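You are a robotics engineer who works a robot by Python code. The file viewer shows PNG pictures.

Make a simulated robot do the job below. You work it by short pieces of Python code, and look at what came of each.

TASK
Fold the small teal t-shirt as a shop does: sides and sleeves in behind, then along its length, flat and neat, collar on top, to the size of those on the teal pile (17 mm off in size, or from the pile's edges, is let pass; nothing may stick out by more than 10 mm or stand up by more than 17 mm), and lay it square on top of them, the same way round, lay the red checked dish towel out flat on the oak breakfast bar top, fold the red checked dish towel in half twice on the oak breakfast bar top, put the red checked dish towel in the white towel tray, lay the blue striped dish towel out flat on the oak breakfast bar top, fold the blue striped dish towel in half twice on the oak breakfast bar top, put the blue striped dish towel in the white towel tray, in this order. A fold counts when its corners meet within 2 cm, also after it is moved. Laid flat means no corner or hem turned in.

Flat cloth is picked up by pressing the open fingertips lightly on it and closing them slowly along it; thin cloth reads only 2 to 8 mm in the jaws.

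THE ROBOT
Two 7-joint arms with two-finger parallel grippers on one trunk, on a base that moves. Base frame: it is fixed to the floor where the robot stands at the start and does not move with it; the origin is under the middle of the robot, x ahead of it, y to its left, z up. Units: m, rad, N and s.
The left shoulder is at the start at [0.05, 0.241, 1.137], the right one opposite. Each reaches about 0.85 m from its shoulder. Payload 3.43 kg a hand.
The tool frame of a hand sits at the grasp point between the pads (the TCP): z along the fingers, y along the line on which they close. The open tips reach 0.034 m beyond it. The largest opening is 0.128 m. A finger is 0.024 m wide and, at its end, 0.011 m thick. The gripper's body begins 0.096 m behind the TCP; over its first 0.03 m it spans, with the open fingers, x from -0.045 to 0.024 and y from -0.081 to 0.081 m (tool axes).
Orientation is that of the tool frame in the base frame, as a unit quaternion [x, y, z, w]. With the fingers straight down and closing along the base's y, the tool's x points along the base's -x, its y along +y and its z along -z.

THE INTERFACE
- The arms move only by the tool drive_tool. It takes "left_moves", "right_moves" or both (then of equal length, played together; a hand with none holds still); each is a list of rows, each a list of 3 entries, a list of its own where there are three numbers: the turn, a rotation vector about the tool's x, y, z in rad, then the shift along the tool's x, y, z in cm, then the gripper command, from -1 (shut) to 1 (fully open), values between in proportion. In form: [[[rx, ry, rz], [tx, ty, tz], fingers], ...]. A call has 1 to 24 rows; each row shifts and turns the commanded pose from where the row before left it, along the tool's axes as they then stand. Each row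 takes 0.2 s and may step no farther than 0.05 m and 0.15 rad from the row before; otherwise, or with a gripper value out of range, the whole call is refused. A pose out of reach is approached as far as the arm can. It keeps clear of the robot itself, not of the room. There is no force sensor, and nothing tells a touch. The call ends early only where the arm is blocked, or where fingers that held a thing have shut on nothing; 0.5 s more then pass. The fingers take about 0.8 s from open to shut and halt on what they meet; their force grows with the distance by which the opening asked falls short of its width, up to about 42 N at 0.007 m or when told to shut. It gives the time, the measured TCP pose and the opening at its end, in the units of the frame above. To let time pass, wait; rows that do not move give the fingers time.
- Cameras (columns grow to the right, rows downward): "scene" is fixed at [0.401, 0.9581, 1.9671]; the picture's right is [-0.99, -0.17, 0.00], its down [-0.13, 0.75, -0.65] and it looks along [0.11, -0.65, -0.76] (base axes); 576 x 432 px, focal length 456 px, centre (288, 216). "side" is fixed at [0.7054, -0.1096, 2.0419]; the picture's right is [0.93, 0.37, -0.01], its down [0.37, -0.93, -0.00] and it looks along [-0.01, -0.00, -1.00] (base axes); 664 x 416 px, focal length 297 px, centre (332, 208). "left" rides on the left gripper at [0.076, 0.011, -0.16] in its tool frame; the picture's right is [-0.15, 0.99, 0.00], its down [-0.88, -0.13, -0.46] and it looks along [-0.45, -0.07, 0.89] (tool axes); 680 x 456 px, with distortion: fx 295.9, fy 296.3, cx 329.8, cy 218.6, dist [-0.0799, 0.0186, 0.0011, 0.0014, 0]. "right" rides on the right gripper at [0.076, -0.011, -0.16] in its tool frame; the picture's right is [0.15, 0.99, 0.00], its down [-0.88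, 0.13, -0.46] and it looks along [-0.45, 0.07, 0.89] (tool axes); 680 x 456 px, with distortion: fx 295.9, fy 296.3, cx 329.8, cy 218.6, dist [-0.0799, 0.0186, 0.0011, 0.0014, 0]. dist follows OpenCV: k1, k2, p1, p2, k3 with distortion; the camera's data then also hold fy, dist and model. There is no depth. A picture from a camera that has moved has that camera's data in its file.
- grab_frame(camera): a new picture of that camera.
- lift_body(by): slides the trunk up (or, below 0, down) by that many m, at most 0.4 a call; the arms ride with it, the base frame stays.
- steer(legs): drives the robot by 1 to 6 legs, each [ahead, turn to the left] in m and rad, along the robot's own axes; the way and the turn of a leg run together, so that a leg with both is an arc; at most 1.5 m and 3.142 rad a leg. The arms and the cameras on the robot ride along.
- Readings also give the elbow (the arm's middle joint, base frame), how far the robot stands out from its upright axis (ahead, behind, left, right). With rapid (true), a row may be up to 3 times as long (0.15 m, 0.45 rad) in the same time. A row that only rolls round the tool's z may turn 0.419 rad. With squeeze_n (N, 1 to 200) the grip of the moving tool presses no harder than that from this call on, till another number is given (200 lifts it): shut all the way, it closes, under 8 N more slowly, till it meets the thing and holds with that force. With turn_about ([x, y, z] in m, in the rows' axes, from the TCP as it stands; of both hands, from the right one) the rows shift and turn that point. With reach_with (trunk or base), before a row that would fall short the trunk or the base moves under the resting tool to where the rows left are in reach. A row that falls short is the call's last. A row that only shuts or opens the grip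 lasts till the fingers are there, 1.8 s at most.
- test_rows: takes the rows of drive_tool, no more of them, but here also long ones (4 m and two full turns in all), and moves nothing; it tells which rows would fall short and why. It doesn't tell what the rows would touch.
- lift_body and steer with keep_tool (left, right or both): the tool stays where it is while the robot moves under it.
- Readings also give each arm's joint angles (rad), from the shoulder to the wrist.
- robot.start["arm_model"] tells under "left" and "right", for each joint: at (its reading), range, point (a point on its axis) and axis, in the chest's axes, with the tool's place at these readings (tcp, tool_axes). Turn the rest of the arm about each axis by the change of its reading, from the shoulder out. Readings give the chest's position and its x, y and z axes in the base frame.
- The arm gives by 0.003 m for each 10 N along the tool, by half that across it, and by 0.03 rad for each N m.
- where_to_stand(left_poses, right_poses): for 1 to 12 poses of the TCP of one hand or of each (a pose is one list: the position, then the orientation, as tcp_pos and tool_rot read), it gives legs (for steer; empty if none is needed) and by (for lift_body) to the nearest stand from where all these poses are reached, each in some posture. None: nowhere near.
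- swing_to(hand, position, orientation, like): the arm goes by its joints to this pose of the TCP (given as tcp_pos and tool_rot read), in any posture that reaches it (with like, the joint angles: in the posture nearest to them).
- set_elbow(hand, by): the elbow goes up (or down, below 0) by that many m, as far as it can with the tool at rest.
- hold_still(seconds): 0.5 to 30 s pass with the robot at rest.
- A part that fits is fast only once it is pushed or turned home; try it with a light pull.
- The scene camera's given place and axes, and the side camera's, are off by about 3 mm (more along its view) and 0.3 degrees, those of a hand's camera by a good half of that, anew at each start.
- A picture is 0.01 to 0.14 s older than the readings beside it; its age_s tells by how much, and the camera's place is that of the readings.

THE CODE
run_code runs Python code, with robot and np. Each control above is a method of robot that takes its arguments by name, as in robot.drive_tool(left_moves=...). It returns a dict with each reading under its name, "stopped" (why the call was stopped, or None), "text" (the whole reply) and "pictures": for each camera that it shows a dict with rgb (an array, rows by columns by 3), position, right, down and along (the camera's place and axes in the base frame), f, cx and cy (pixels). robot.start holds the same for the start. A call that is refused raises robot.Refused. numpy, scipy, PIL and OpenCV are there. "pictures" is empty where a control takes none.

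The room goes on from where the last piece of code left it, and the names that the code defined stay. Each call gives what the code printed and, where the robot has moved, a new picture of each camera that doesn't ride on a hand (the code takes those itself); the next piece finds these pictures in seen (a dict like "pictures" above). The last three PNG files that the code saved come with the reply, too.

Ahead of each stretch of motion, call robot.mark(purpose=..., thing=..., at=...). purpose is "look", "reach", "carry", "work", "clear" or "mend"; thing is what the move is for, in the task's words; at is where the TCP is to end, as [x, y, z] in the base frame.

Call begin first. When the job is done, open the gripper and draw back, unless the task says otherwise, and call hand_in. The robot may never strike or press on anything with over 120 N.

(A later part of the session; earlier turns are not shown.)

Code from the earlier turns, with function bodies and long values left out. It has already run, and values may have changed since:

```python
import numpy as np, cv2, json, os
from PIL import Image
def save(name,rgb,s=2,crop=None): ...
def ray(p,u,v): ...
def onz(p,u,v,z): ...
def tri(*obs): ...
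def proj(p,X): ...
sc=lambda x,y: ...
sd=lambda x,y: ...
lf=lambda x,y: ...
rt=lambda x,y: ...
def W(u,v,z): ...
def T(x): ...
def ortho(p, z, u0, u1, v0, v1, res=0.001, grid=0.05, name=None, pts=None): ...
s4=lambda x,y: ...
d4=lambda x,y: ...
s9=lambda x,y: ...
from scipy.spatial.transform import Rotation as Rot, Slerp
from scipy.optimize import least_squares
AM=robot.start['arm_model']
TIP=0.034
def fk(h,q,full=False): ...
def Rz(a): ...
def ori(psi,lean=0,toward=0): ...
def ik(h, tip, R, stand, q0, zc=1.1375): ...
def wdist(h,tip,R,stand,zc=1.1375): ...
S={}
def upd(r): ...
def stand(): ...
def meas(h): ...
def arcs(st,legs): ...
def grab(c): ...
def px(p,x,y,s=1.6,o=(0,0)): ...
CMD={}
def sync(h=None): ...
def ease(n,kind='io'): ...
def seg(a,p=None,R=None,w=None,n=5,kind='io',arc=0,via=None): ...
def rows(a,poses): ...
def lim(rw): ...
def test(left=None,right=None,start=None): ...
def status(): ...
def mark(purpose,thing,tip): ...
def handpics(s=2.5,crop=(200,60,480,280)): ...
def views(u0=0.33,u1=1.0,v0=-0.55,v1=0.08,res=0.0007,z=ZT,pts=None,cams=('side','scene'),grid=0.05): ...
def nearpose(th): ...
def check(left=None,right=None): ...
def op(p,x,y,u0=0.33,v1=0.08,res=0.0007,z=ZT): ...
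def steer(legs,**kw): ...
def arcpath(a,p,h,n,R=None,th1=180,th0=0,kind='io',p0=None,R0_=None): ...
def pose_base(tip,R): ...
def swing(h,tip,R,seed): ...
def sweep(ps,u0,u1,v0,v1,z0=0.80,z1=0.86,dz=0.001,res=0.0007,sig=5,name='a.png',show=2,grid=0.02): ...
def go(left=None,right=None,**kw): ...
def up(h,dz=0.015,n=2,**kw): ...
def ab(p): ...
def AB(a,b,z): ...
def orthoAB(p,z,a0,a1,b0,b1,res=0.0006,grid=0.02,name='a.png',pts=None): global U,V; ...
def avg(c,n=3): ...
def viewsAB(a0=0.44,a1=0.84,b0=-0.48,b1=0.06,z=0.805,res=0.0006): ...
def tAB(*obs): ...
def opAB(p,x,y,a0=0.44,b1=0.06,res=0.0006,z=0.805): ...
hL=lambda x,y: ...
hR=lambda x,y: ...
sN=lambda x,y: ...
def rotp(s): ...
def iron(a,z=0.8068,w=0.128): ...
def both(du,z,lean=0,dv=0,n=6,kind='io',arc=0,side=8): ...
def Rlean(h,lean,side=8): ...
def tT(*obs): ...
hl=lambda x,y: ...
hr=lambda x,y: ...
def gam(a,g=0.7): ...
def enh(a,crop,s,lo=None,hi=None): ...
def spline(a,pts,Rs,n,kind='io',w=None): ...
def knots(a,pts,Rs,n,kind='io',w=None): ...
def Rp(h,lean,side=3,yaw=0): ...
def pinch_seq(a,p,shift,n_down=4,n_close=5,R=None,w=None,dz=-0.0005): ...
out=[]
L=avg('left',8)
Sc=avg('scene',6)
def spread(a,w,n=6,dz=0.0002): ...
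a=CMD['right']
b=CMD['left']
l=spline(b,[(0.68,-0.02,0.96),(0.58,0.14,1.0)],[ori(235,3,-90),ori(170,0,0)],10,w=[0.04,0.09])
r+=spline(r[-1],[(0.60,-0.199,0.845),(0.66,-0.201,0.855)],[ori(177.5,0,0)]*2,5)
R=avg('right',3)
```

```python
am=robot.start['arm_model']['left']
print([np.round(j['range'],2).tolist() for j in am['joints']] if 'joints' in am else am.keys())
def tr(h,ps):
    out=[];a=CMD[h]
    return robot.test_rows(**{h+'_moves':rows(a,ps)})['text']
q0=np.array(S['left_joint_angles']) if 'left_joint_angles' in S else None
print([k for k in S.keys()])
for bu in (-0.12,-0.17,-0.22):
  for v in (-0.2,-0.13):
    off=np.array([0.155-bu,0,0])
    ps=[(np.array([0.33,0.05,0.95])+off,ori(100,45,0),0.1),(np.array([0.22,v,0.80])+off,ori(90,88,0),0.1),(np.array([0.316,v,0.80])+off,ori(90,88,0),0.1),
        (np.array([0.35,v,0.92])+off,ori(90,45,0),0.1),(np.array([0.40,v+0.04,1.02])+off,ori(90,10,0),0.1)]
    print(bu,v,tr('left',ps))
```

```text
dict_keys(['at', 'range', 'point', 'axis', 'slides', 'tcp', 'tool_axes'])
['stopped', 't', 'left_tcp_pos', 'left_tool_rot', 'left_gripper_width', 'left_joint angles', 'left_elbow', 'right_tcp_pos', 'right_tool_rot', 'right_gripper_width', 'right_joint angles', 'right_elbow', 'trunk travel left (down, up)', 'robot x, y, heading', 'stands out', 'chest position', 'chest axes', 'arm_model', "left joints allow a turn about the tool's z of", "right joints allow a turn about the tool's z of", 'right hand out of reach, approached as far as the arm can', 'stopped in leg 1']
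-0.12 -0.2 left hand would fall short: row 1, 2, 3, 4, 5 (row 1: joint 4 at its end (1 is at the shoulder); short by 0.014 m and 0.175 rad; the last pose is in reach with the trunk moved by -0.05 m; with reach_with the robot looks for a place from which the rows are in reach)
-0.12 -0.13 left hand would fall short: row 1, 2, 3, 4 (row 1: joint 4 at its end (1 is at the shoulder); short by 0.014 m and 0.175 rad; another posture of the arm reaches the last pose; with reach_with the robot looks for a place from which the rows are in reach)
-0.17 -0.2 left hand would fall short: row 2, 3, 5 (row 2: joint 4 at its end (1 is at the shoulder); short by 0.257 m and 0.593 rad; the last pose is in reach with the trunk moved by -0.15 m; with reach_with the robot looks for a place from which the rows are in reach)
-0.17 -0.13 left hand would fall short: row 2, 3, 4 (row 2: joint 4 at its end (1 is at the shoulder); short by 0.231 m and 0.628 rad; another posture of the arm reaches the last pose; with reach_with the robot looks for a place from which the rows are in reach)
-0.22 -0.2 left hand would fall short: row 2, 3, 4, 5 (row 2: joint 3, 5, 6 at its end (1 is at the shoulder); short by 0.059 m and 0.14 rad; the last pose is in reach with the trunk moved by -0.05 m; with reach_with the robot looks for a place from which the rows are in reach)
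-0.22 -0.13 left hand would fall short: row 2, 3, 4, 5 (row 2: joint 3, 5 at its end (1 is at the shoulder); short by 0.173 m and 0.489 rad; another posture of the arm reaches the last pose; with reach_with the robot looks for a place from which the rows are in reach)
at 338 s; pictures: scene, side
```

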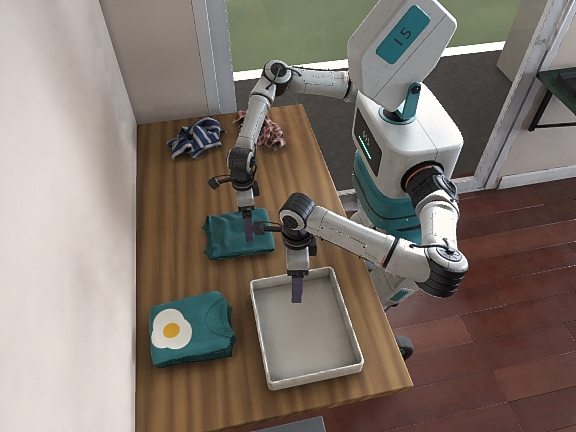

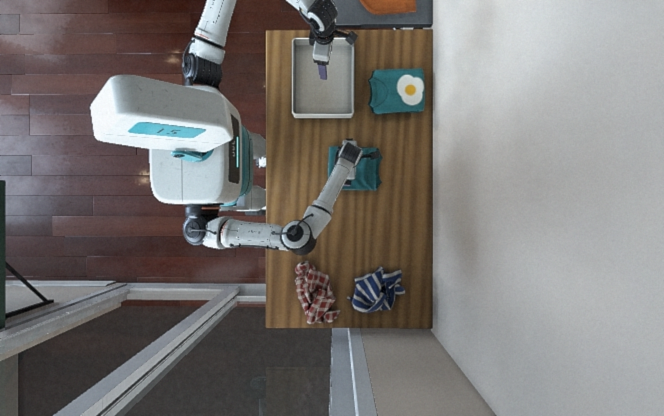

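```python
rng=np.random.default_rng(0)
RG=np.array(AM['left']['range'])
def margin(q): return np.min(np.minimum(q-RG[:,0],RG[:,1]-q))
def sols(h,tip,R,st,zc=1.1375,n=40):
    out=[]
    for _ in range(n):
        q0=RG[:,0]+rng.random(7)*(RG[:,1]-RG[:,0])
        q,e,el=ik(h,tip,R,st,q0,zc)
        a_,b_=fk(h,q)
        if e<0.002 and np.linalg.norm(Rot.from_matrix((Rz(st[2]).T@R).T@b_).as_rotvec())<0.02: out.append((q,el))
    return out
for bu,v in ((-0.17,-0.2),(-0.17,-0.13)):
  for psi in (90,270):
    ss=sols('left',(0.316,v,0.805),ori(psi,88,0),(bu,-0.191,0),n=50)
    ss=[s for s in ss if s[1][1]>0.02]
    ss.sort(key=lambda s:(np.sign(s[0][5]),s[1][2]))
    print(bu,v,psi)
    for q,el in ss[::max(1,len(ss)//10)]: print('  ',q.round(2),el.round(2),round(margin(q),2))
```

```text
-0.17 -0.2 90
   [ 0.58  0.21 -1.69  1.66 -0.97 -1.6  -2.98] [0.05 0.09 0.88] 0.02
   [ 0.58  0.21 -1.69  1.66 -0.97 -1.6  -2.98] [0.05 0.09 0.88] 0.02
   [ 0.58  0.21 -1.69  1.66 -0.97 -1.6  -2.98] [0.05 0.09 0.88] 0.02
   [ 0.68  0.19 -1.81  1.66 -0.87 -1.69 -2.92] [0.07 0.09 0.9 ] 0.09
   [-0.    0.08 -1.02  1.66  1.66  1.03 -0.05] [-0.11  0.06  0.83] 0.48
   [ 0.04  0.1  -1.07  1.66  1.7   1.07 -0.04] [-0.1   0.06  0.83] 0.5
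   [ 0.09  0.13 -1.14  1.66  1.75  1.14 -0.03] [-0.08  0.07  0.83] 0.53
   [ 0.11  0.13 -1.16  1.66  1.77  1.16 -0.03] [-0.08  0.07  0.83] 0.54
   [ 0.39  0.21 -1.48  1.66  2.01  1.44  0.07] [-0.    0.09  0.85] 0.57
   [ 0.62  0.2  -1.73  1.66  2.21  1.63  0.18] [0.06 0.09 0.88] 0.37
   [ 0.71  0.18 -1.83  1.66  2.29  1.71  0.24] [0.08 0.09 0.9 ] 0.3
   [ 0.89  0.11 -2.05  1.66  2.5   1.84  0.39] [0.12 0.07 0.94] 0.17
-0.17 -0.2 270
   [-0.03  0.05 -0.98  1.66 -1.51 -0.99 -0.05] [-0.12  0.05  0.83] 0.46
   [ 0.08  0.12 -1.12  1.66 -1.4  -1.12 -0.04] [-0.09  0.07  0.83] 0.52
   [-0.15 -0.04 -0.84  1.66 -1.65 -0.83 -0.05] [-0.15  0.02  0.83] 0.36
   [ 0.19  0.17 -1.25  1.66 -1.3  -1.25 -0.01] [-0.05  0.08  0.84] 0.57
   [ 0.29  0.19 -1.36  1.66 -1.22 -1.34  0.03] [-0.03  0.09  0.84] 0.59
   [ 0.4   0.21 -1.49  1.66 -1.13 -1.45  0.07] [0.   0.09 0.86] 0.56
   [ 0.53  0.21 -1.63  1.66 -1.02 -1.56  0.13] [0.03 0.09 0.87] 0.45
   [ 0.56  0.21 -1.67  1.66 -0.99 -1.58  0.15] [0.04 0.09 0.88] 0.42
   [ 0.72  0.18 -1.85  1.66 -0.84 -1.72  0.25] [0.08 0.09 0.9 ] 0.29
   [ 1.05  0.01 -2.23  1.66 -0.41 -1.94  0.57] [0.14 0.04 0.97] 0.07
-0.17 -0.13 90
   [ 0.48  0.43 -1.58  1.82 -1.06 -1.49 -2.98] [0.01 0.16 0.88] 0.02
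   [ 0.48  0.43 -1.58  1.82 -1.06 -1.49 -2.98] [0.01 0.16 0.88] 0.02
   [ 0.57  0.43 -1.67  1.82 -1.01 -1.56 -2.94] [0.03 0.16 0.89] 0.06
   [-0.16  0.19 -0.82  1.82  1.63  0.84 -0.04] [-0.15  0.09  0.83] 0.59
   [-0.09  0.25 -0.91  1.82  1.7   0.93 -0.03] [-0.13  0.11  0.83] 0.65
   [-0.33 -0.02 -0.59  1.82  1.41  0.56 -0.02] [-0.21  0.03  0.84] 0.38
   [ 0.11  0.36 -1.15  1.82  1.84  1.15  0.02] [-0.08  0.14  0.84] 0.69
   [ 0.46  0.43 -1.55  1.82  2.06  1.47  0.15] [0.01 0.16 0.88] 0.54
   [ 0.5   0.43 -1.6   1.82  2.09  1.5   0.17] [0.02 0.16 0.88] 0.5
   [ 0.62  0.42 -1.74  1.82  2.18  1.6   0.23] [0.05 0.16 0.9 ] 0.41
-0.17 -0.13 270
   [-0.34 -0.03 -0.58  1.82 -1.74 -0.55 -0.02] [-0.21  0.03  0.84] 0.38
   [ 0.26  0.41 -1.32  1.82 -1.21 -1.3   0.07] [-0.04  0.15  0.86] 0.69
   [ 0.53  0.43 -1.63  1.82 -1.03 -1.53  0.18] [0.03 0.16 0.89] 0.48
   [ 1.15  0.15 -2.37  1.82 -0.41 -1.98  0.69] [0.16 0.08 1.  ] 0.03
   [ 1.16  0.14 -2.38  1.82 -0.39 -1.99  0.71] [0.16 0.08 1.  ] 0.02
   [ 1.16  0.14 -2.38  1.82 -0.39 -1.99  0.71] [0.16 0.08 1.  ] 0.02
   [ 1.16  0.14 -2.38  1.82 -0.39 -1.99  0.71] [0.16 0.08 1.  ] 0.02
   [ 1.16  0.14 -2.38  1.82 -0.39 -1.99  0.71] [0.16 0.08 1.  ] 0.02
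   [ 0.48  0.43 -1.58  1.82  2.08  1.49 -2.98] [0.01 0.16 0.88] 0.02
   [ 0.51  0.43 -1.62  1.82  2.1   1.51 -2.97] [0.02 0.16 0.88] 0.04
at 338 s; pictures: none, as the robot has not moved
```

```python
def ikm(h,tip,R,st,q0,zc=1.1375,wm=0.05):
    B=Rz(st[2]);p=B.T@(np.array(tip)-TIP*R[:,2]-np.array([st[0],st[1],zc]));Rc=B.T@R
    mid=RG.mean(1);half=(RG[:,1]-RG[:,0])/2
    q0=np.clip(q0,RG[:,0]+.021,RG[:,1]-.021)
    def f(q):
        a,b=fk(h,q);return np.r_[(a-p)*30,Rot.from_matrix(Rc.T@b).as_rotvec()*6,(q-q0)*0.05,wm*((q-mid)/half)**3]
    s=least_squares(f,q0,bounds=(RG[:,0]+.02,RG[:,1]-.02))
    a,b,pts=fk(h,s.x,True)
    return s.x,np.linalg.norm(a-p),B@pts[3]+np.array([st[0],st[1],zc])
def track(h,ps,sts,q,show=2):
    for i,(p,st) in enumerate(zip(ps,sts)):
        q,e,el=ikm(h,p[0],p[1],st,q)
        if i%show==0 or e>0.002 or i==len(ps)-1: print(i,p[0].round(3),q.round(2),el.round(2),'m %.2f e %.4f'%(margin(q),e))
    return q
st0=(-0.17,-0.191,0);vg=-0.13
g=(np.array([0.316,vg,0.805]),ori(270,88,0),0)
ps=[g]+knots(g,[(0.335,vg,0.87),(0.36,vg+0.005,0.935),(0.38,vg+0.02,0.99),(0.39,vg+0.05,1.03)],[ori(270,x,0) for x in (65,42,22,12)],10,kind='l')
q=track('left',ps,[st0]*len(ps),np.array([0.53,0.43,-1.63,1.82,-1.03,-1.53,0.18]))
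print('yaw')
a=ps[-1];ps=[(a[0]+np.array([0.04,0.17,0])*s,ori(270+sg*180*s,12,0),0) for sg in (1,) for s in np.linspace(0,1,9)]
q1=track('left',ps,[st0]*len(ps),q)
print('other way')
ps2=[(a[0]+np.array([0.04,0.17,0])*s,ori(270-180*s,12,0),0) for s in np.linspace(0,1,9)]
q2=track('left',ps2,[st0]*len(ps2),q)
```

```text
0 [ 0.316 -0.13   0.805] [ 0.44  0.43 -1.53  1.82 -1.09 -1.45  0.14] [0.   0.16 0.87] m 0.56 e 0.0000
2 [ 0.331 -0.13   0.857] [ 0.43  0.4  -1.2   2.15 -0.6  -1.5  -0.37] [0.01 0.15 0.87] m 0.37 e 0.0000
4 [ 0.35  -0.128  0.91 ] [ 0.61  0.2  -0.87  2.17 -0.09 -1.84 -0.71] [0.07 0.1  0.89] m 0.17 e 0.0000
6 [ 0.369 -0.121  0.959] [ 1.1   0.27 -0.9   1.93  0.62 -1.99 -0.51] [0.16 0.12 1.01] m 0.02 e 0.0000
8 [ 0.383 -0.105  0.999] [ 1.57  0.39 -1.21  1.6   1.25 -1.8  -0.46] [0.17 0.15 1.15] m 0.21 e 0.0000
10 [ 0.39 -0.08  1.03] [ 1.82  0.4  -1.45  1.37  1.58 -1.72 -0.6 ] [0.16 0.15 1.21] m 0.29 e 0.0000
yaw
0 [ 0.39 -0.08  1.03] [ 1.88  0.41 -1.53  1.37  1.65 -1.66 -0.6 ] [0.16 0.15 1.23] m 0.34 e 0.0000
2 [ 0.4   -0.038  1.03 ] [ 1.94  0.49 -1.65  1.37  1.71 -1.6   0.09] [0.14 0.18 1.24] m 0.41 e 0.0000
4 [0.41  0.005 1.03 ] [ 1.97  0.57 -1.7   1.35  1.73 -1.58  0.77] [0.13 0.2  1.24] m 0.43 e 0.0000
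6 [0.42  0.048 1.03 ] [ 1.97  0.63 -1.72  1.31  1.73 -1.58  1.45] [0.12 0.22 1.24] m 0.43 e 0.0000
8 [0.43 0.09 1.03] [ 1.97  0.68 -1.73  1.24  1.72 -1.58  2.12] [0.11 0.23 1.23] m 0.43 e 0.0000
other way
0 [ 0.39 -0.08  1.03] [ 1.88  0.41 -1.53  1.37  1.65 -1.66 -0.6 ] [0.16 0.15 1.23] m 0.34 e 0.0000
2 [ 0.4   -0.038  1.03 ] [ 1.93  0.5  -1.62  1.37  1.69 -1.62 -1.48] [0.14 0.18 1.23] m 0.39 e 0.0000
4 [0.41  0.005 1.03 ] [ 1.94  0.57 -1.65  1.35  1.7  -1.61 -2.36] [0.13 0.2  1.23] m 0.40 e 0.0000
6 [0.42  0.048 1.03 ] [ 1.91  0.68 -1.61  1.5   1.57 -1.6  -2.98] [0.12 0.23 1.22] m 0.02 e 0.0179
7 [0.425 0.069 1.03 ] [ 2.31  0.66 -2.21  1.79  1.57 -1.18 -2.98] [0.08 0.23 1.3 ] m 0.02 e 0.0395
8 [0.43 0.09 1.03] [ 2.49  0.57 -2.55  1.98  1.29 -0.87 -2.98] [0.05 0.21 1.34] m 0.02 e 0.0549
at 338 s; pictures: none, as the robot has not moved
```

```python
st1=(0.155,-0.191,0)
a=(np.array([0.43+0.325,0.09,1.03]),ori(90,12,0),0)
ps=[a]+knots(a,[(0.86,0.11,1.04),(0.955,0.11,1.02),(0.93,0.11,0.97),(0.87,0.11,0.92),(0.825,0.11,0.85)],[ori(90,x,0) for x in (35,48,48,46,44)],10,kind='l')
q=track('left',ps,[st1]*len(ps),q1)
a=CMD['right']
r=seg(a,(0.680,-0.204,0.8098),ori(178,0,0),n=5)
n=14
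for s in ease(n,'io'):
    s=min(s,1)
    r.append((np.array([0.680+0.012*s,-0.204+0.074*np.clip((s-0.45)/0.55,0,1)**1.5,0.8098]),ori(178+184*s,0,0),0.128))
print(check(right=r))
```

```text
0 [0.755 0.09  1.03 ] [ 1.96  0.68 -1.72  1.24  1.72 -1.59  2.12] [0.44 0.23 1.23] m 0.42 e 0.0000
2 [0.86 0.11 1.04] [ 1.84  0.73 -1.62  1.25  1.41 -1.23  2.12] [0.44 0.24 1.2 ] m 0.78 e 0.0000
4 [0.955 0.11  1.02 ] [ 1.66  0.59 -1.51  0.99  1.21 -0.93  2.07] [0.47 0.21 1.16] m 0.93 e 0.0000
6 [0.93 0.11 0.97] [ 1.51  0.69 -1.42  1.19  1.04 -0.93  2.19] [0.46 0.23 1.13] m 0.81 e 0.0000
8 [0.87 0.11 0.92] [ 1.33  0.84 -1.31  1.49  0.89 -1.    2.33] [0.42 0.27 1.09] m 0.67 e 0.0000
10 [0.825 0.11  0.85 ] [ 1.09  0.9  -1.19  1.64  0.74 -1.    2.4 ] [0.39 0.28 1.05] m 0.60 e 0.0000
every row is in reach
at 338 s; pictures: scene, side
```

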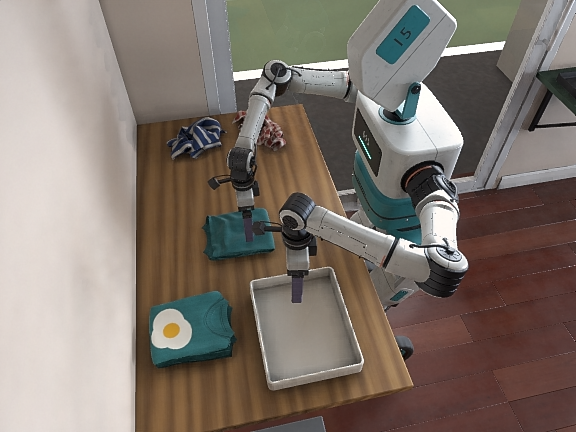

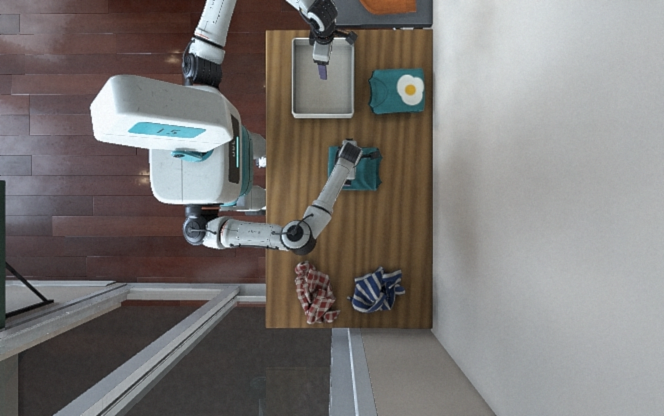

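```python
mark('work','small teal t-shirt',(0.692,-0.130,0.8098))
go(right=r[:11])
P=views(0.45,0.90,-0.38,-0.02,0.0005)
R=avg('right',3);save('h.png',gam(R['rgb']),1.6)
```

```text
left tip [0.5785 0.1403 1.0001] err mm [-1.5  0.3  0.1] rot err [-0.     0.     0.002] w 0.0899 q [2.262, 1.061, -2.018, 1.82, -1.22, 1.658, 0.518] elb [0.34 0.32 1.24]
right tip [ 0.6852 -0.2031  0.8115] err mm [0.3 0.9 1.7] rot err [ 0.001 -0.006  0.   ] w 0.1279 q [1.665, 0.108, -1.927, 1.18, -1.351, 1.288, -0.253] elb [ 0.52 -0.44  1.16]
stand [ 0.1548 -0.1913  0.0071] chest z 1.1374 t 341.4
at 347 s; pictures: scene, side, a.png, b.png, h.png
```

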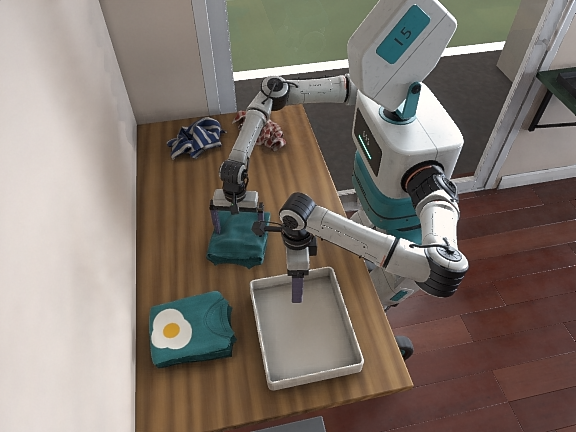

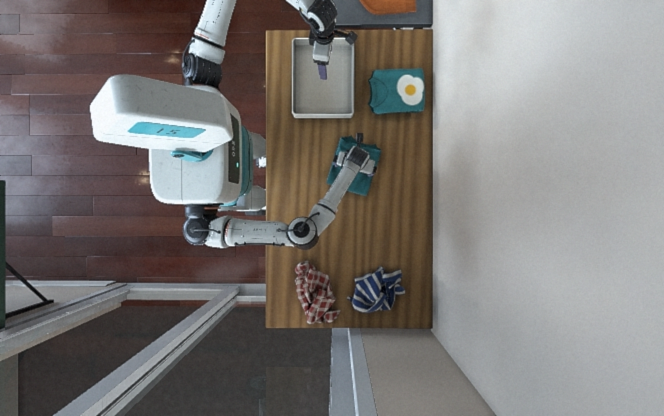

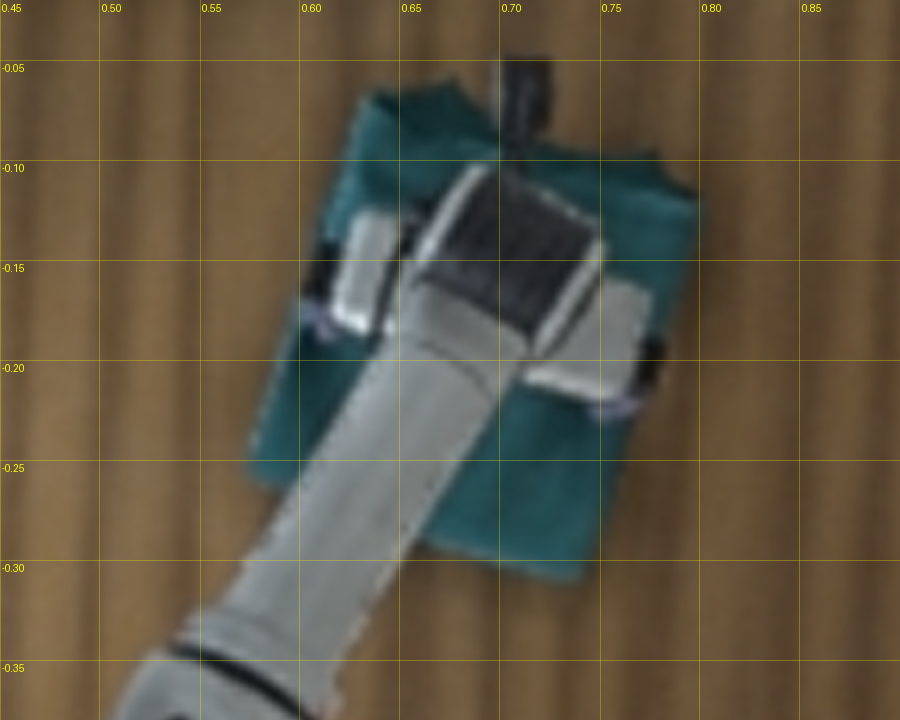

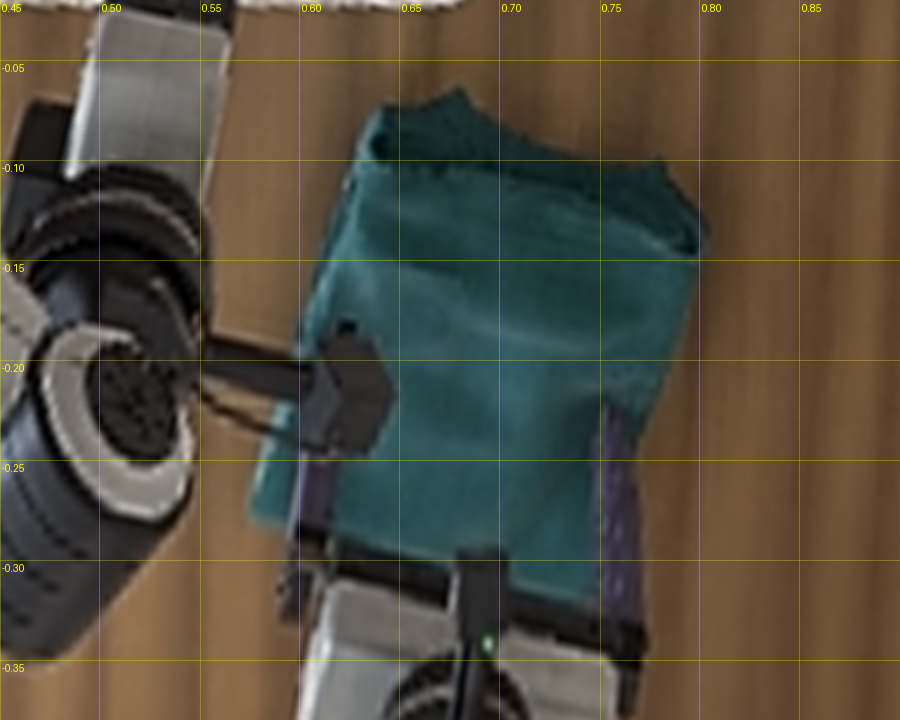

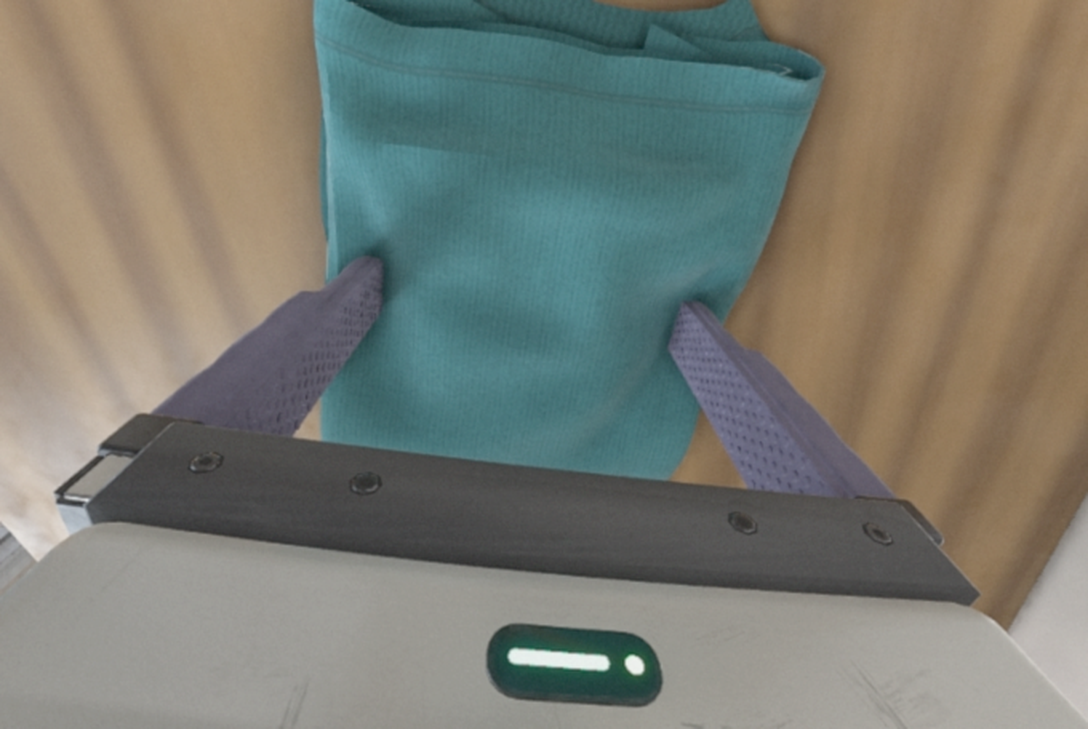

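```python
go(right=r[11:])
Sd=avg('side');ortho(Sd,0.805,0.45,0.90,-0.30,0.06,0.0005,name='a.png')
R=avg('right',3);ortho(R,0.812,0.52,0.82,-0.26,0.0,0.0003,0.02,name='b.png');
```

```text
left tip [0.5786 0.1405 1.0001] err mm [-1.4  0.5  0.1] rot err [-0.     0.     0.002] w 0.0899 q [2.262, 1.061, -2.018, 1.82, -1.22, 1.658, 0.52] elb [0.34 0.32 1.24]
right tip [ 0.6917 -0.1297  0.8111] err mm [-0.3  0.3  1.3] rot err [-0.004 -0.001 -0.003] w 0.1279 q [1.566, -0.136, -1.805, 0.859, -1.422, 1.393, -2.185] elb [ 0.51 -0.37  1.13]
stand [ 0.1548 -0.1913  0.0071] chest z 1.1374 t 352.7
at 353 s; pictures: scene, side, a.png, b.png
```

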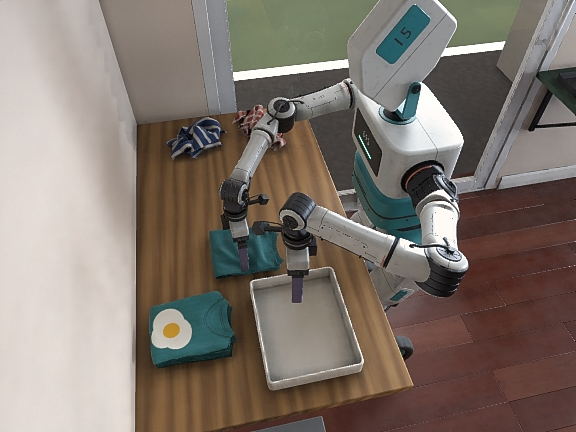

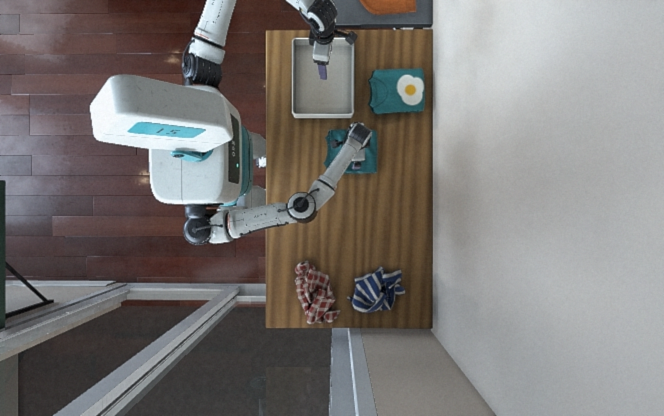

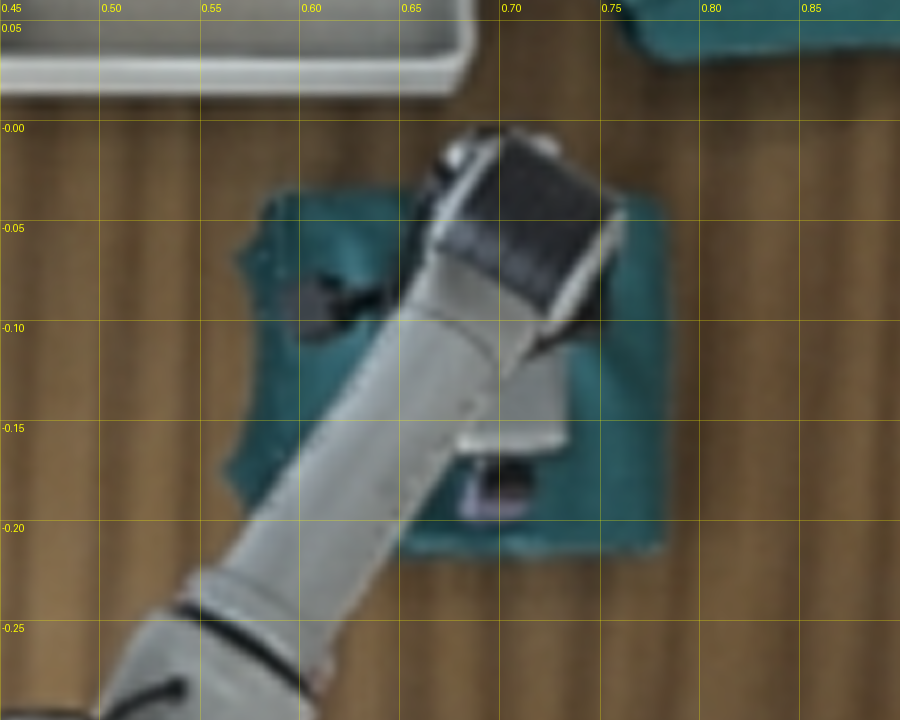

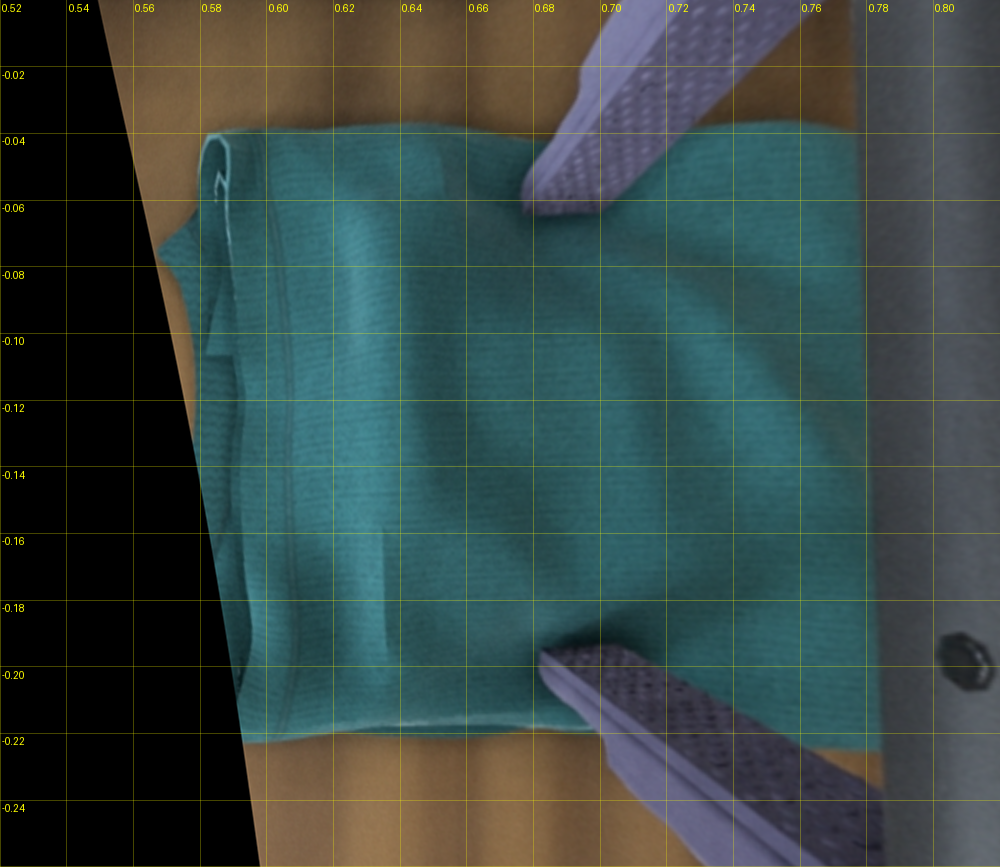

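```python
mark('carry','small teal t-shirt',(0.38,-0.132,0.8098))
steer([[-0.312,0]]);status()
Sd=avg('side');ortho(Sd,0.805,0.15,0.60,-0.30,0.06,0.0005,name='a.png')
R=avg('right',3);ortho(R,0.806,0.20,0.50,-0.26,0.0,0.0003,0.02,name='b.png')
Sc=avg('scene');save('c.png',gam(Sc['rgb']),7,(290,190,410,300))
```

```text
left tip [0.2679 0.1386 0.9999] err mm [0. 0. 0.] rot err [0. 0. 0.] w 0.0899 q [2.26, 1.061, -2.018, 1.819, -1.22, 1.658, 0.518] elb [0.03 0.31 1.24]
right tip [ 0.3818 -0.1307  0.8111] err mm [0. 0. 0.] rot err [0. 0. 0.] w 0.1281 q [1.567, -0.134, -1.805, 0.862, -1.424, 1.389, -2.18] elb [ 0.2  -0.37  1.13]
stand [-0.1547 -0.1896  0.0081] chest z 1.1374 t 363.5
at 367 s; pictures: scene, side, a.png, b.png, c.png
```

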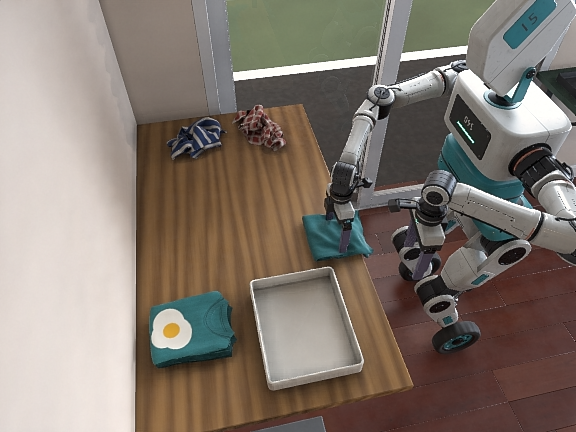

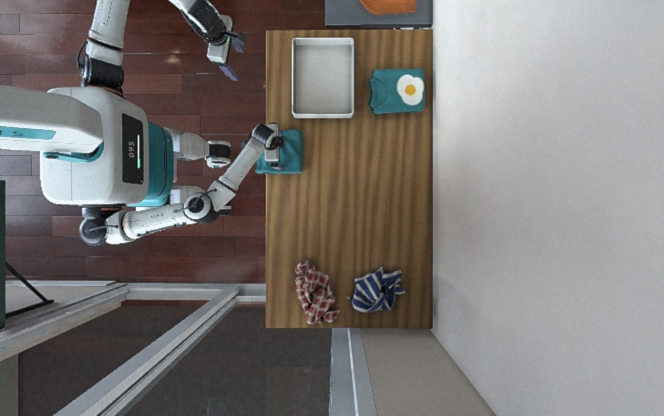

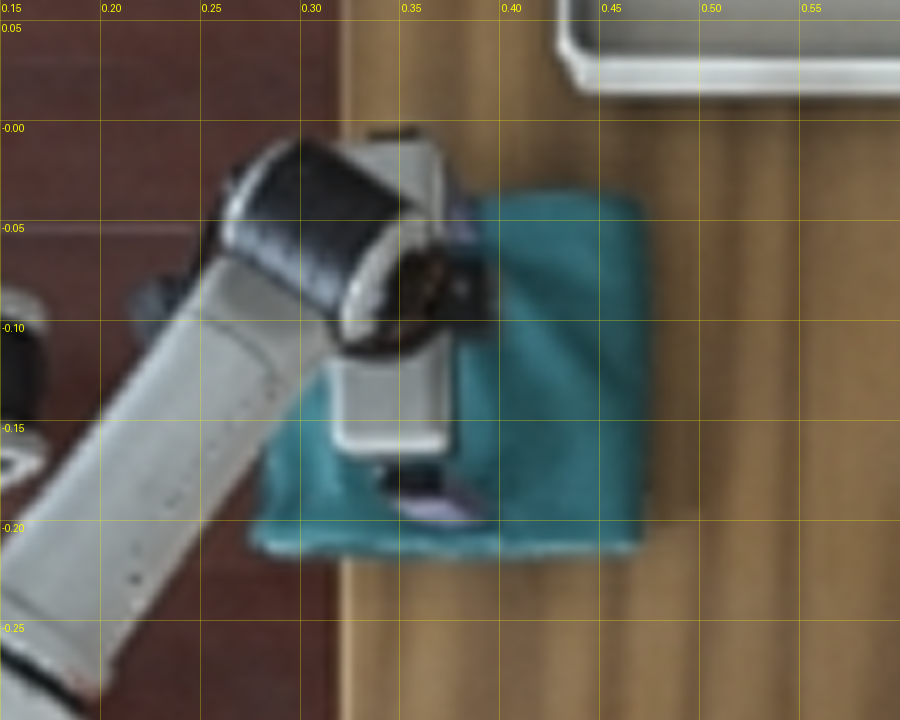

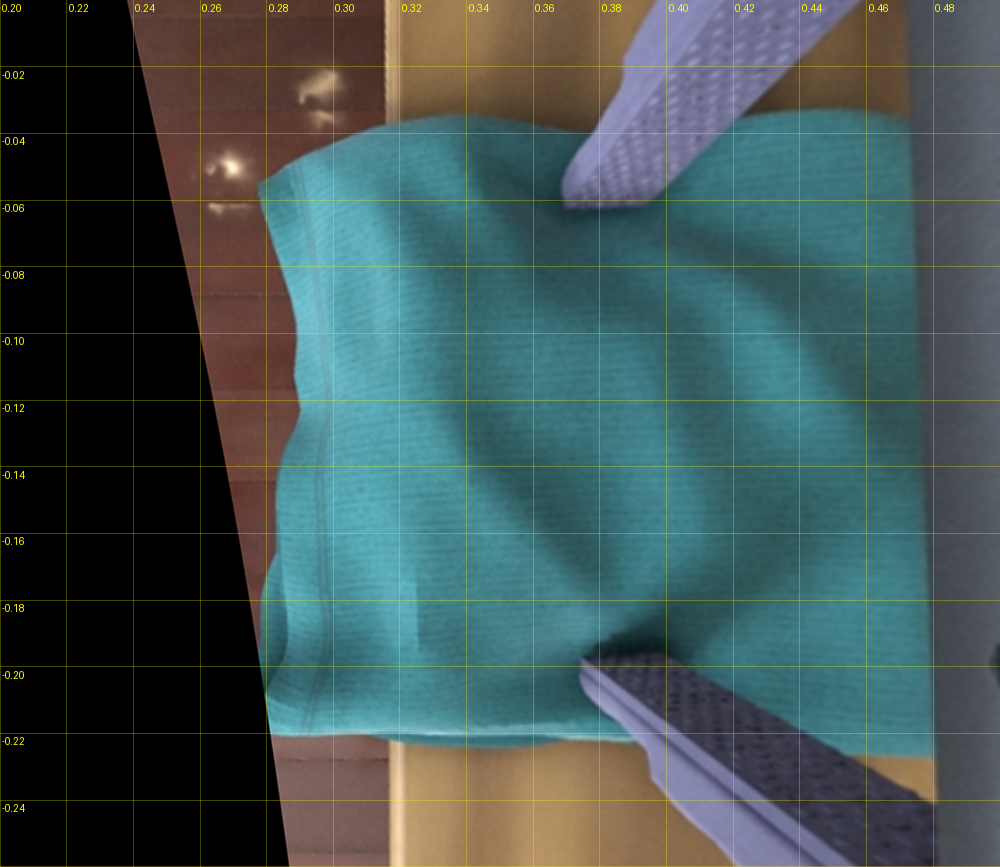

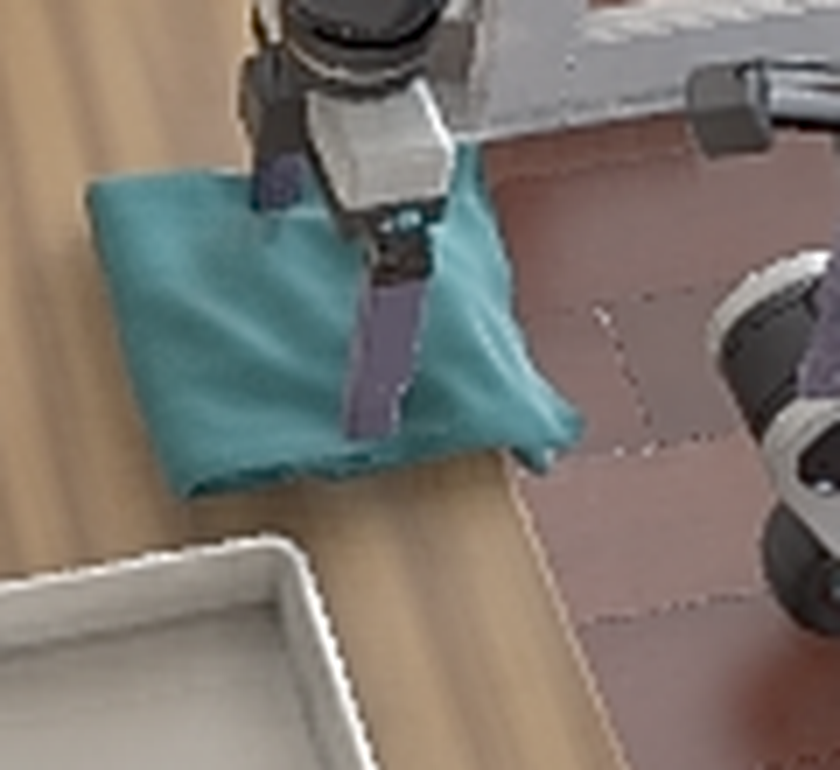

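```python
L=avg('left',4)
x,y=proj(L,W(0.3,-0.13,0.8));print(x,y)
save('a.png',gam(L['rgb']),1.8)
Image.fromarray(enh(Sc['rgb'],(335,205,385,270),16)).save('c.png')
```

```text
534.7073815901603 40.519915266064174
at 367 s; pictures: a.png, c.png
```

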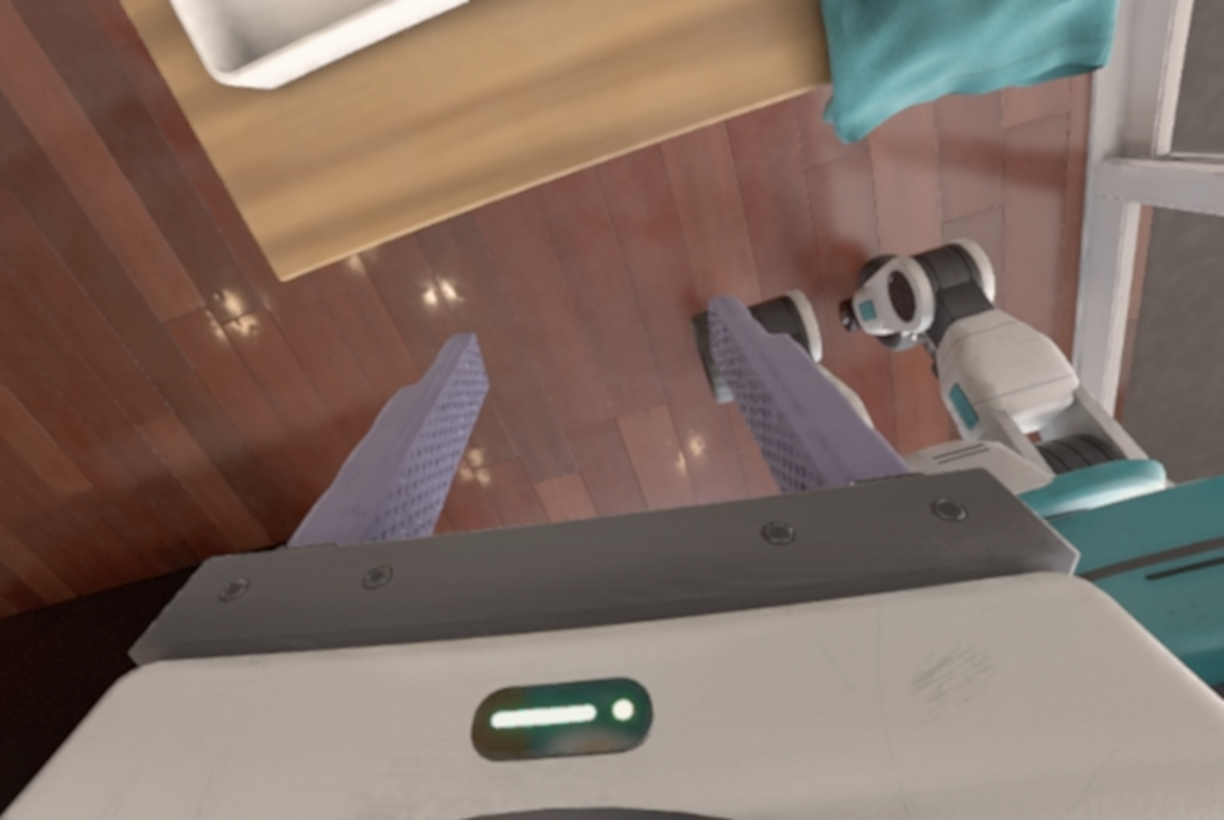

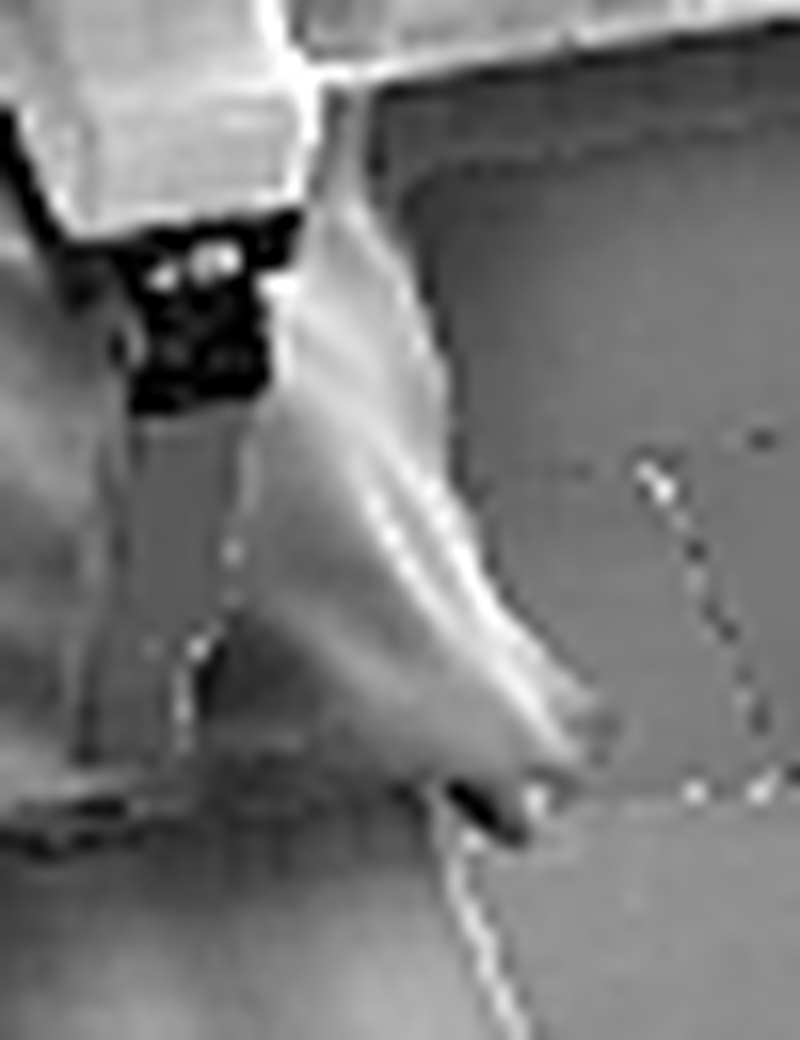

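```python
def sweep_q(h,q0,q1,st=None,n=11):
    st=stand() if st is None else st;B=Rz(st[2]);o=np.array([st[0],st[1],S['chest position'][2]])
    for s in np.linspace(0,1,n):
        q=q0+(q1-q0)*s;p,R_,pts=fk(h,q,True);R_=B@R_;p=B@p+o
        tip=p+TIP*R_[:,2]
        print('%.1f'%s,'tip',tip.round(3),'dir',R_[:,2].round(2),'cam',(p+R_@[0.076,0,-0.16]).round(2),'wr',(B@pts[5]+o).round(2),'el',(B@pts[3]+o).round(2))
qc=np.array(S['left_joint angles'])
tipg=np.array([0.25,0.04,0.84])
qt,e,el=ikm('left',tipg,ori(270,85,0),stand(),np.array([0.9,0.6,-1.8,2.1,-0.9,-1.4,0.5]),wm=0.01);print(qt.round(2),e,el)
sweep_q('left',qc,qt)
```

```text
[ 0.7   1.03 -2.01  2.29 -1.12 -1.62  0.41] 7.696922595022271e-06 [-0.0015  0.3085  0.9976]
0.0 tip [0.267 0.139 0.999] dir [-0.  0. -1.] cam [0.34 0.13 1.19] wr [0.27 0.14 1.27] el [0.03 0.31 1.24]
0.1 tip [0.294 0.07  0.943] dir [ 0.07 -0.21 -0.98] cam [0.35 0.1  1.14] wr [0.28 0.13 1.21] el [0.04 0.31 1.22]
0.2 tip [0.309 0.002 0.902] dir [ 0.13 -0.42 -0.9 ] cam [0.36 0.07 1.09] wr [0.27 0.12 1.14] el [0.05 0.31 1.19]
0.3 tip [ 0.314 -0.059  0.877] dir [ 0.2  -0.6  -0.77] cam [0.35 0.05 1.05] wr [0.26 0.1  1.09] el [0.06 0.31 1.17]
0.4 tip [ 0.316 -0.106  0.866] dir [ 0.29 -0.74 -0.61] cam [0.33 0.04 1.01] wr [0.24 0.09 1.03] el [0.06 0.31 1.14]
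0.5 tip [ 0.317 -0.134  0.866] dir [ 0.41 -0.8  -0.43] cam [0.3  0.04 0.98] wr [0.21 0.08 0.98] el [0.06 0.31 1.11]
0.6 tip [ 0.318 -0.139  0.869] dir [ 0.56 -0.79 -0.27] cam [0.27 0.05 0.94] wr [0.17 0.07 0.94] el [0.06 0.31 1.09]
0.7 tip [ 0.317 -0.122  0.87 ] dir [ 0.71 -0.69 -0.14] cam [0.23 0.06 0.91] wr [0.12 0.06 0.91] el [0.05 0.31 1.06]
0.8 tip [ 0.309 -0.083  0.865] dir [ 0.86 -0.51 -0.07] cam [0.18 0.08 0.89] wr [0.08 0.06 0.88] el [0.03 0.31 1.04]
0.9 tip [ 0.289 -0.027  0.854] dir [ 0.96 -0.27 -0.06] cam [0.12 0.1  0.87] wr [0.03 0.05 0.87] el [0.02 0.31 1.02]
1.0 tip [0.25 0.04 0.84] dir [ 1.    0.   -0.09] cam [0.06 0.12 0.86] wr [-0.02  0.04  0.86] el [-0.    0.31  1.  ]
at 367 s; pictures: none, as the robot has not moved
```

```python
for tipg in ((0.33,0.22,0.98),(0.30,0.26,0.95)):
    qt,e,el=ikm('left',np.array(tipg),ori(270,88,0),stand(),np.array([0.5,0.9,-1.5,2.1,-1.1,-1.0,0.2]),wm=0.01);print(qt.round(2),e,el)
    sweep_q('left',qc,qt,n=7)
```

```text
[ 0.67  1.77 -1.41  2.32 -1.01 -0.88  0.83] 1.6476990868256656e-05 [-0.133   0.3593  1.1728]
0.0 tip [0.267 0.139 0.999] dir [-0.  0. -1.] cam [0.34 0.13 1.19] wr [0.27 0.14 1.27] el [0.03 0.31 1.24]
0.2 tip [0.294 0.058 0.94 ] dir [ 0.12 -0.37 -0.92] cam [0.35 0.13 1.13] wr [0.26 0.16 1.19] el [0.02 0.33 1.19]
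0.3 tip [0.318 0.008 0.922] dir [ 0.3  -0.62 -0.73] cam [0.33 0.14 1.08] wr [0.24 0.17 1.12] el [-0.01  0.35  1.15]
0.5 tip [0.344 0.007 0.927] dir [ 0.53 -0.68 -0.5 ] cam [0.3  0.18 1.04] wr [0.2  0.19 1.06] el [-0.04  0.36  1.13]
0.7 tip [0.362 0.053 0.94 ] dir [ 0.77 -0.56 -0.3 ] cam [0.26 0.22 1.01] wr [0.15 0.2  1.02] el [-0.08  0.36  1.13]
0.8 tip [0.36  0.132 0.956] dir [ 0.94 -0.31 -0.16] cam [0.2  0.26 0.99] wr [0.11 0.21 1.  ] el [-0.11  0.36  1.14]
1.0 tip [0.33 0.22 0.98] dir [ 1.    0.   -0.03] cam [0.14 0.3  0.99] wr [0.06 0.22 0.99] el [-0.13  0.36  1.17]
[ 0.58  1.83 -1.5   2.22 -1.26 -0.96  1.08] 1.9391235262801137e-05 [-0.14    0.3566  1.1876]
0.0 tip [0.267 0.139 0.999] dir [-0.  0. -1.] cam [0.34 0.13 1.19] wr [0.27 0.14 1.27] el [0.03 0.31 1.24]
0.2 tip [0.302 0.073 0.928] dir [ 0.14 -0.34 -0.93] cam [0.35 0.14 1.12] wr [0.26 0.17 1.18] el [0.02 0.33 1.18]
0.3 tip [0.33  0.04  0.893] dir [ 0.34 -0.55 -0.76] cam [0.34 0.17 1.05] wr [0.24 0.19 1.1 ] el [-0.01  0.35  1.14]
0.5 tip [0.352 0.053 0.882] dir [ 0.58 -0.59 -0.56] cam [0.3  0.21 1.  ] wr [0.2  0.21 1.03] el [-0.05  0.36  1.12]
0.7 tip [0.358 0.107 0.887] dir [ 0.8  -0.46 -0.38] cam [0.24 0.26 0.97] wr [0.14 0.23 0.99] el [-0.09  0.36  1.13]
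0.8 tip [0.34  0.185 0.908] dir [ 0.95 -0.24 -0.21] cam [0.18 0.3  0.95] wr [0.08 0.25 0.96] el [-0.12  0.36  1.15]
1.0 tip [0.3  0.26 0.95] dir [ 1.    0.   -0.03] cam [0.11 0.34 0.96] wr [0.03 0.26 0.96] el [-0.14  0.36  1.19]
at 367 s; pictures: none, as the robot has not moved
```

```python
mark('reach','small teal t-shirt',(0.31,-0.13,0.80))
tipg=np.array([0.36,0.22,0.97])
qt,e,el=ik('left',tipg,ori(270,88,0),stand(),np.array([0.4,1.1,-1.2,2.2,-1.2,-0.6,0.4]));print(qt.round(2),e,el)
sweep_q('left',qc,qt,n=7)
```

```text
[ 0.49  1.68 -1.19  2.23 -0.96 -0.86  0.79] 3.3951294716177303e-06 [-0.1093  0.362   1.1538]
0.0 tip [0.267 0.139 0.999] dir [-0.  0. -1.] cam [0.34 0.13 1.19] wr [0.27 0.14 1.27] el [0.03 0.31 1.24]
0.2 tip [0.297 0.051 0.943] dir [ 0.12 -0.38 -0.92] cam [0.35 0.12 1.13] wr [0.27 0.15 1.19] el [0.02 0.33 1.19]
0.3 tip [ 0.326 -0.002  0.928] dir [ 0.29 -0.64 -0.72] cam [0.34 0.14 1.08] wr [0.25 0.17 1.12] el [0.   0.34 1.15]
0.5 tip [ 0.358 -0.002  0.934] dir [ 0.53 -0.7  -0.48] cam [0.32 0.17 1.04] wr [0.22 0.19 1.06] el [-0.03  0.35  1.12]
0.7 tip [0.383 0.048 0.944] dir [ 0.77 -0.57 -0.29] cam [0.28 0.22 1.01] wr [0.17 0.2  1.02] el [-0.06  0.36  1.12]
0.8 tip [0.385 0.13  0.954] dir [ 0.94 -0.31 -0.15] cam [0.23 0.26 0.98] wr [0.13 0.21 0.99] el [-0.09  0.36  1.13]
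1.0 tip [0.36 0.22 0.97] dir [ 1.    0.   -0.03] cam [0.17 0.3  0.98] wr [0.09 0.22 0.98] el [-0.11  0.36  1.15]
at 367 s; pictures: none, as the robot has not moved
```

```python
swing('left',(0.32,0.24,0.97),ori(270,88,0),[0.62,1.7,-1.4,2.28,-1.05,-0.9,0.85])
b=CMD['left']
l=spline(b,[(0.275,0.17,0.87),(0.27,0.05,0.785)],[ori(270,88,0),ori(270,90,0)],7,w=[0.11,0.128])
l2=l+seg(l[-1],(0.31,-0.13,0.78),n=3)
g=(np.array([0.312,-0.13,0.805]),ori(270,88,0),0.0)
l3=l2+[g]+knots(g,[(0.335,vg,0.87),(0.36,vg+0.005,0.935),(0.38,vg+0.02,0.99),(0.39,vg+0.05,1.03)],[ori(270,x,0) for x in (68,48,28,14)],8,kind='l')
print(check(l));print(check(l2));print(check(l3))
```

```text
left tip [0.3199 0.2397 0.9699] err mm [0. 0. 0.] rot err [0. 0. 0.] w 0.0899 q [0.607, 1.813, -1.415, 2.281, -1.119, -0.887, 0.958] elb [-0.14  0.36  1.18]
right tip [ 0.3819 -0.1306  0.8118] err mm [0.1 0.1 0.7] rot err [0. 0. 0.] w 0.1281 q [1.569, -0.136, -1.808, 0.86, -1.419, 1.389, -2.182] elb [ 0.2  -0.37  1.13]
stand [-0.1546 -0.1897  0.0081] chest z 1.1375 t 371.3
every row is in reach
every row is in reach
left hand would fall short: row 16, 17, 18, 19 (row 16: the arm would meet the other arm; short by 0.037 m and 0.175 rad; another posture of the arm reaches the last pose; with reach_with the robot looks for a place from which the rows are in reach)
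at 373 s; pictures: scene, side
```

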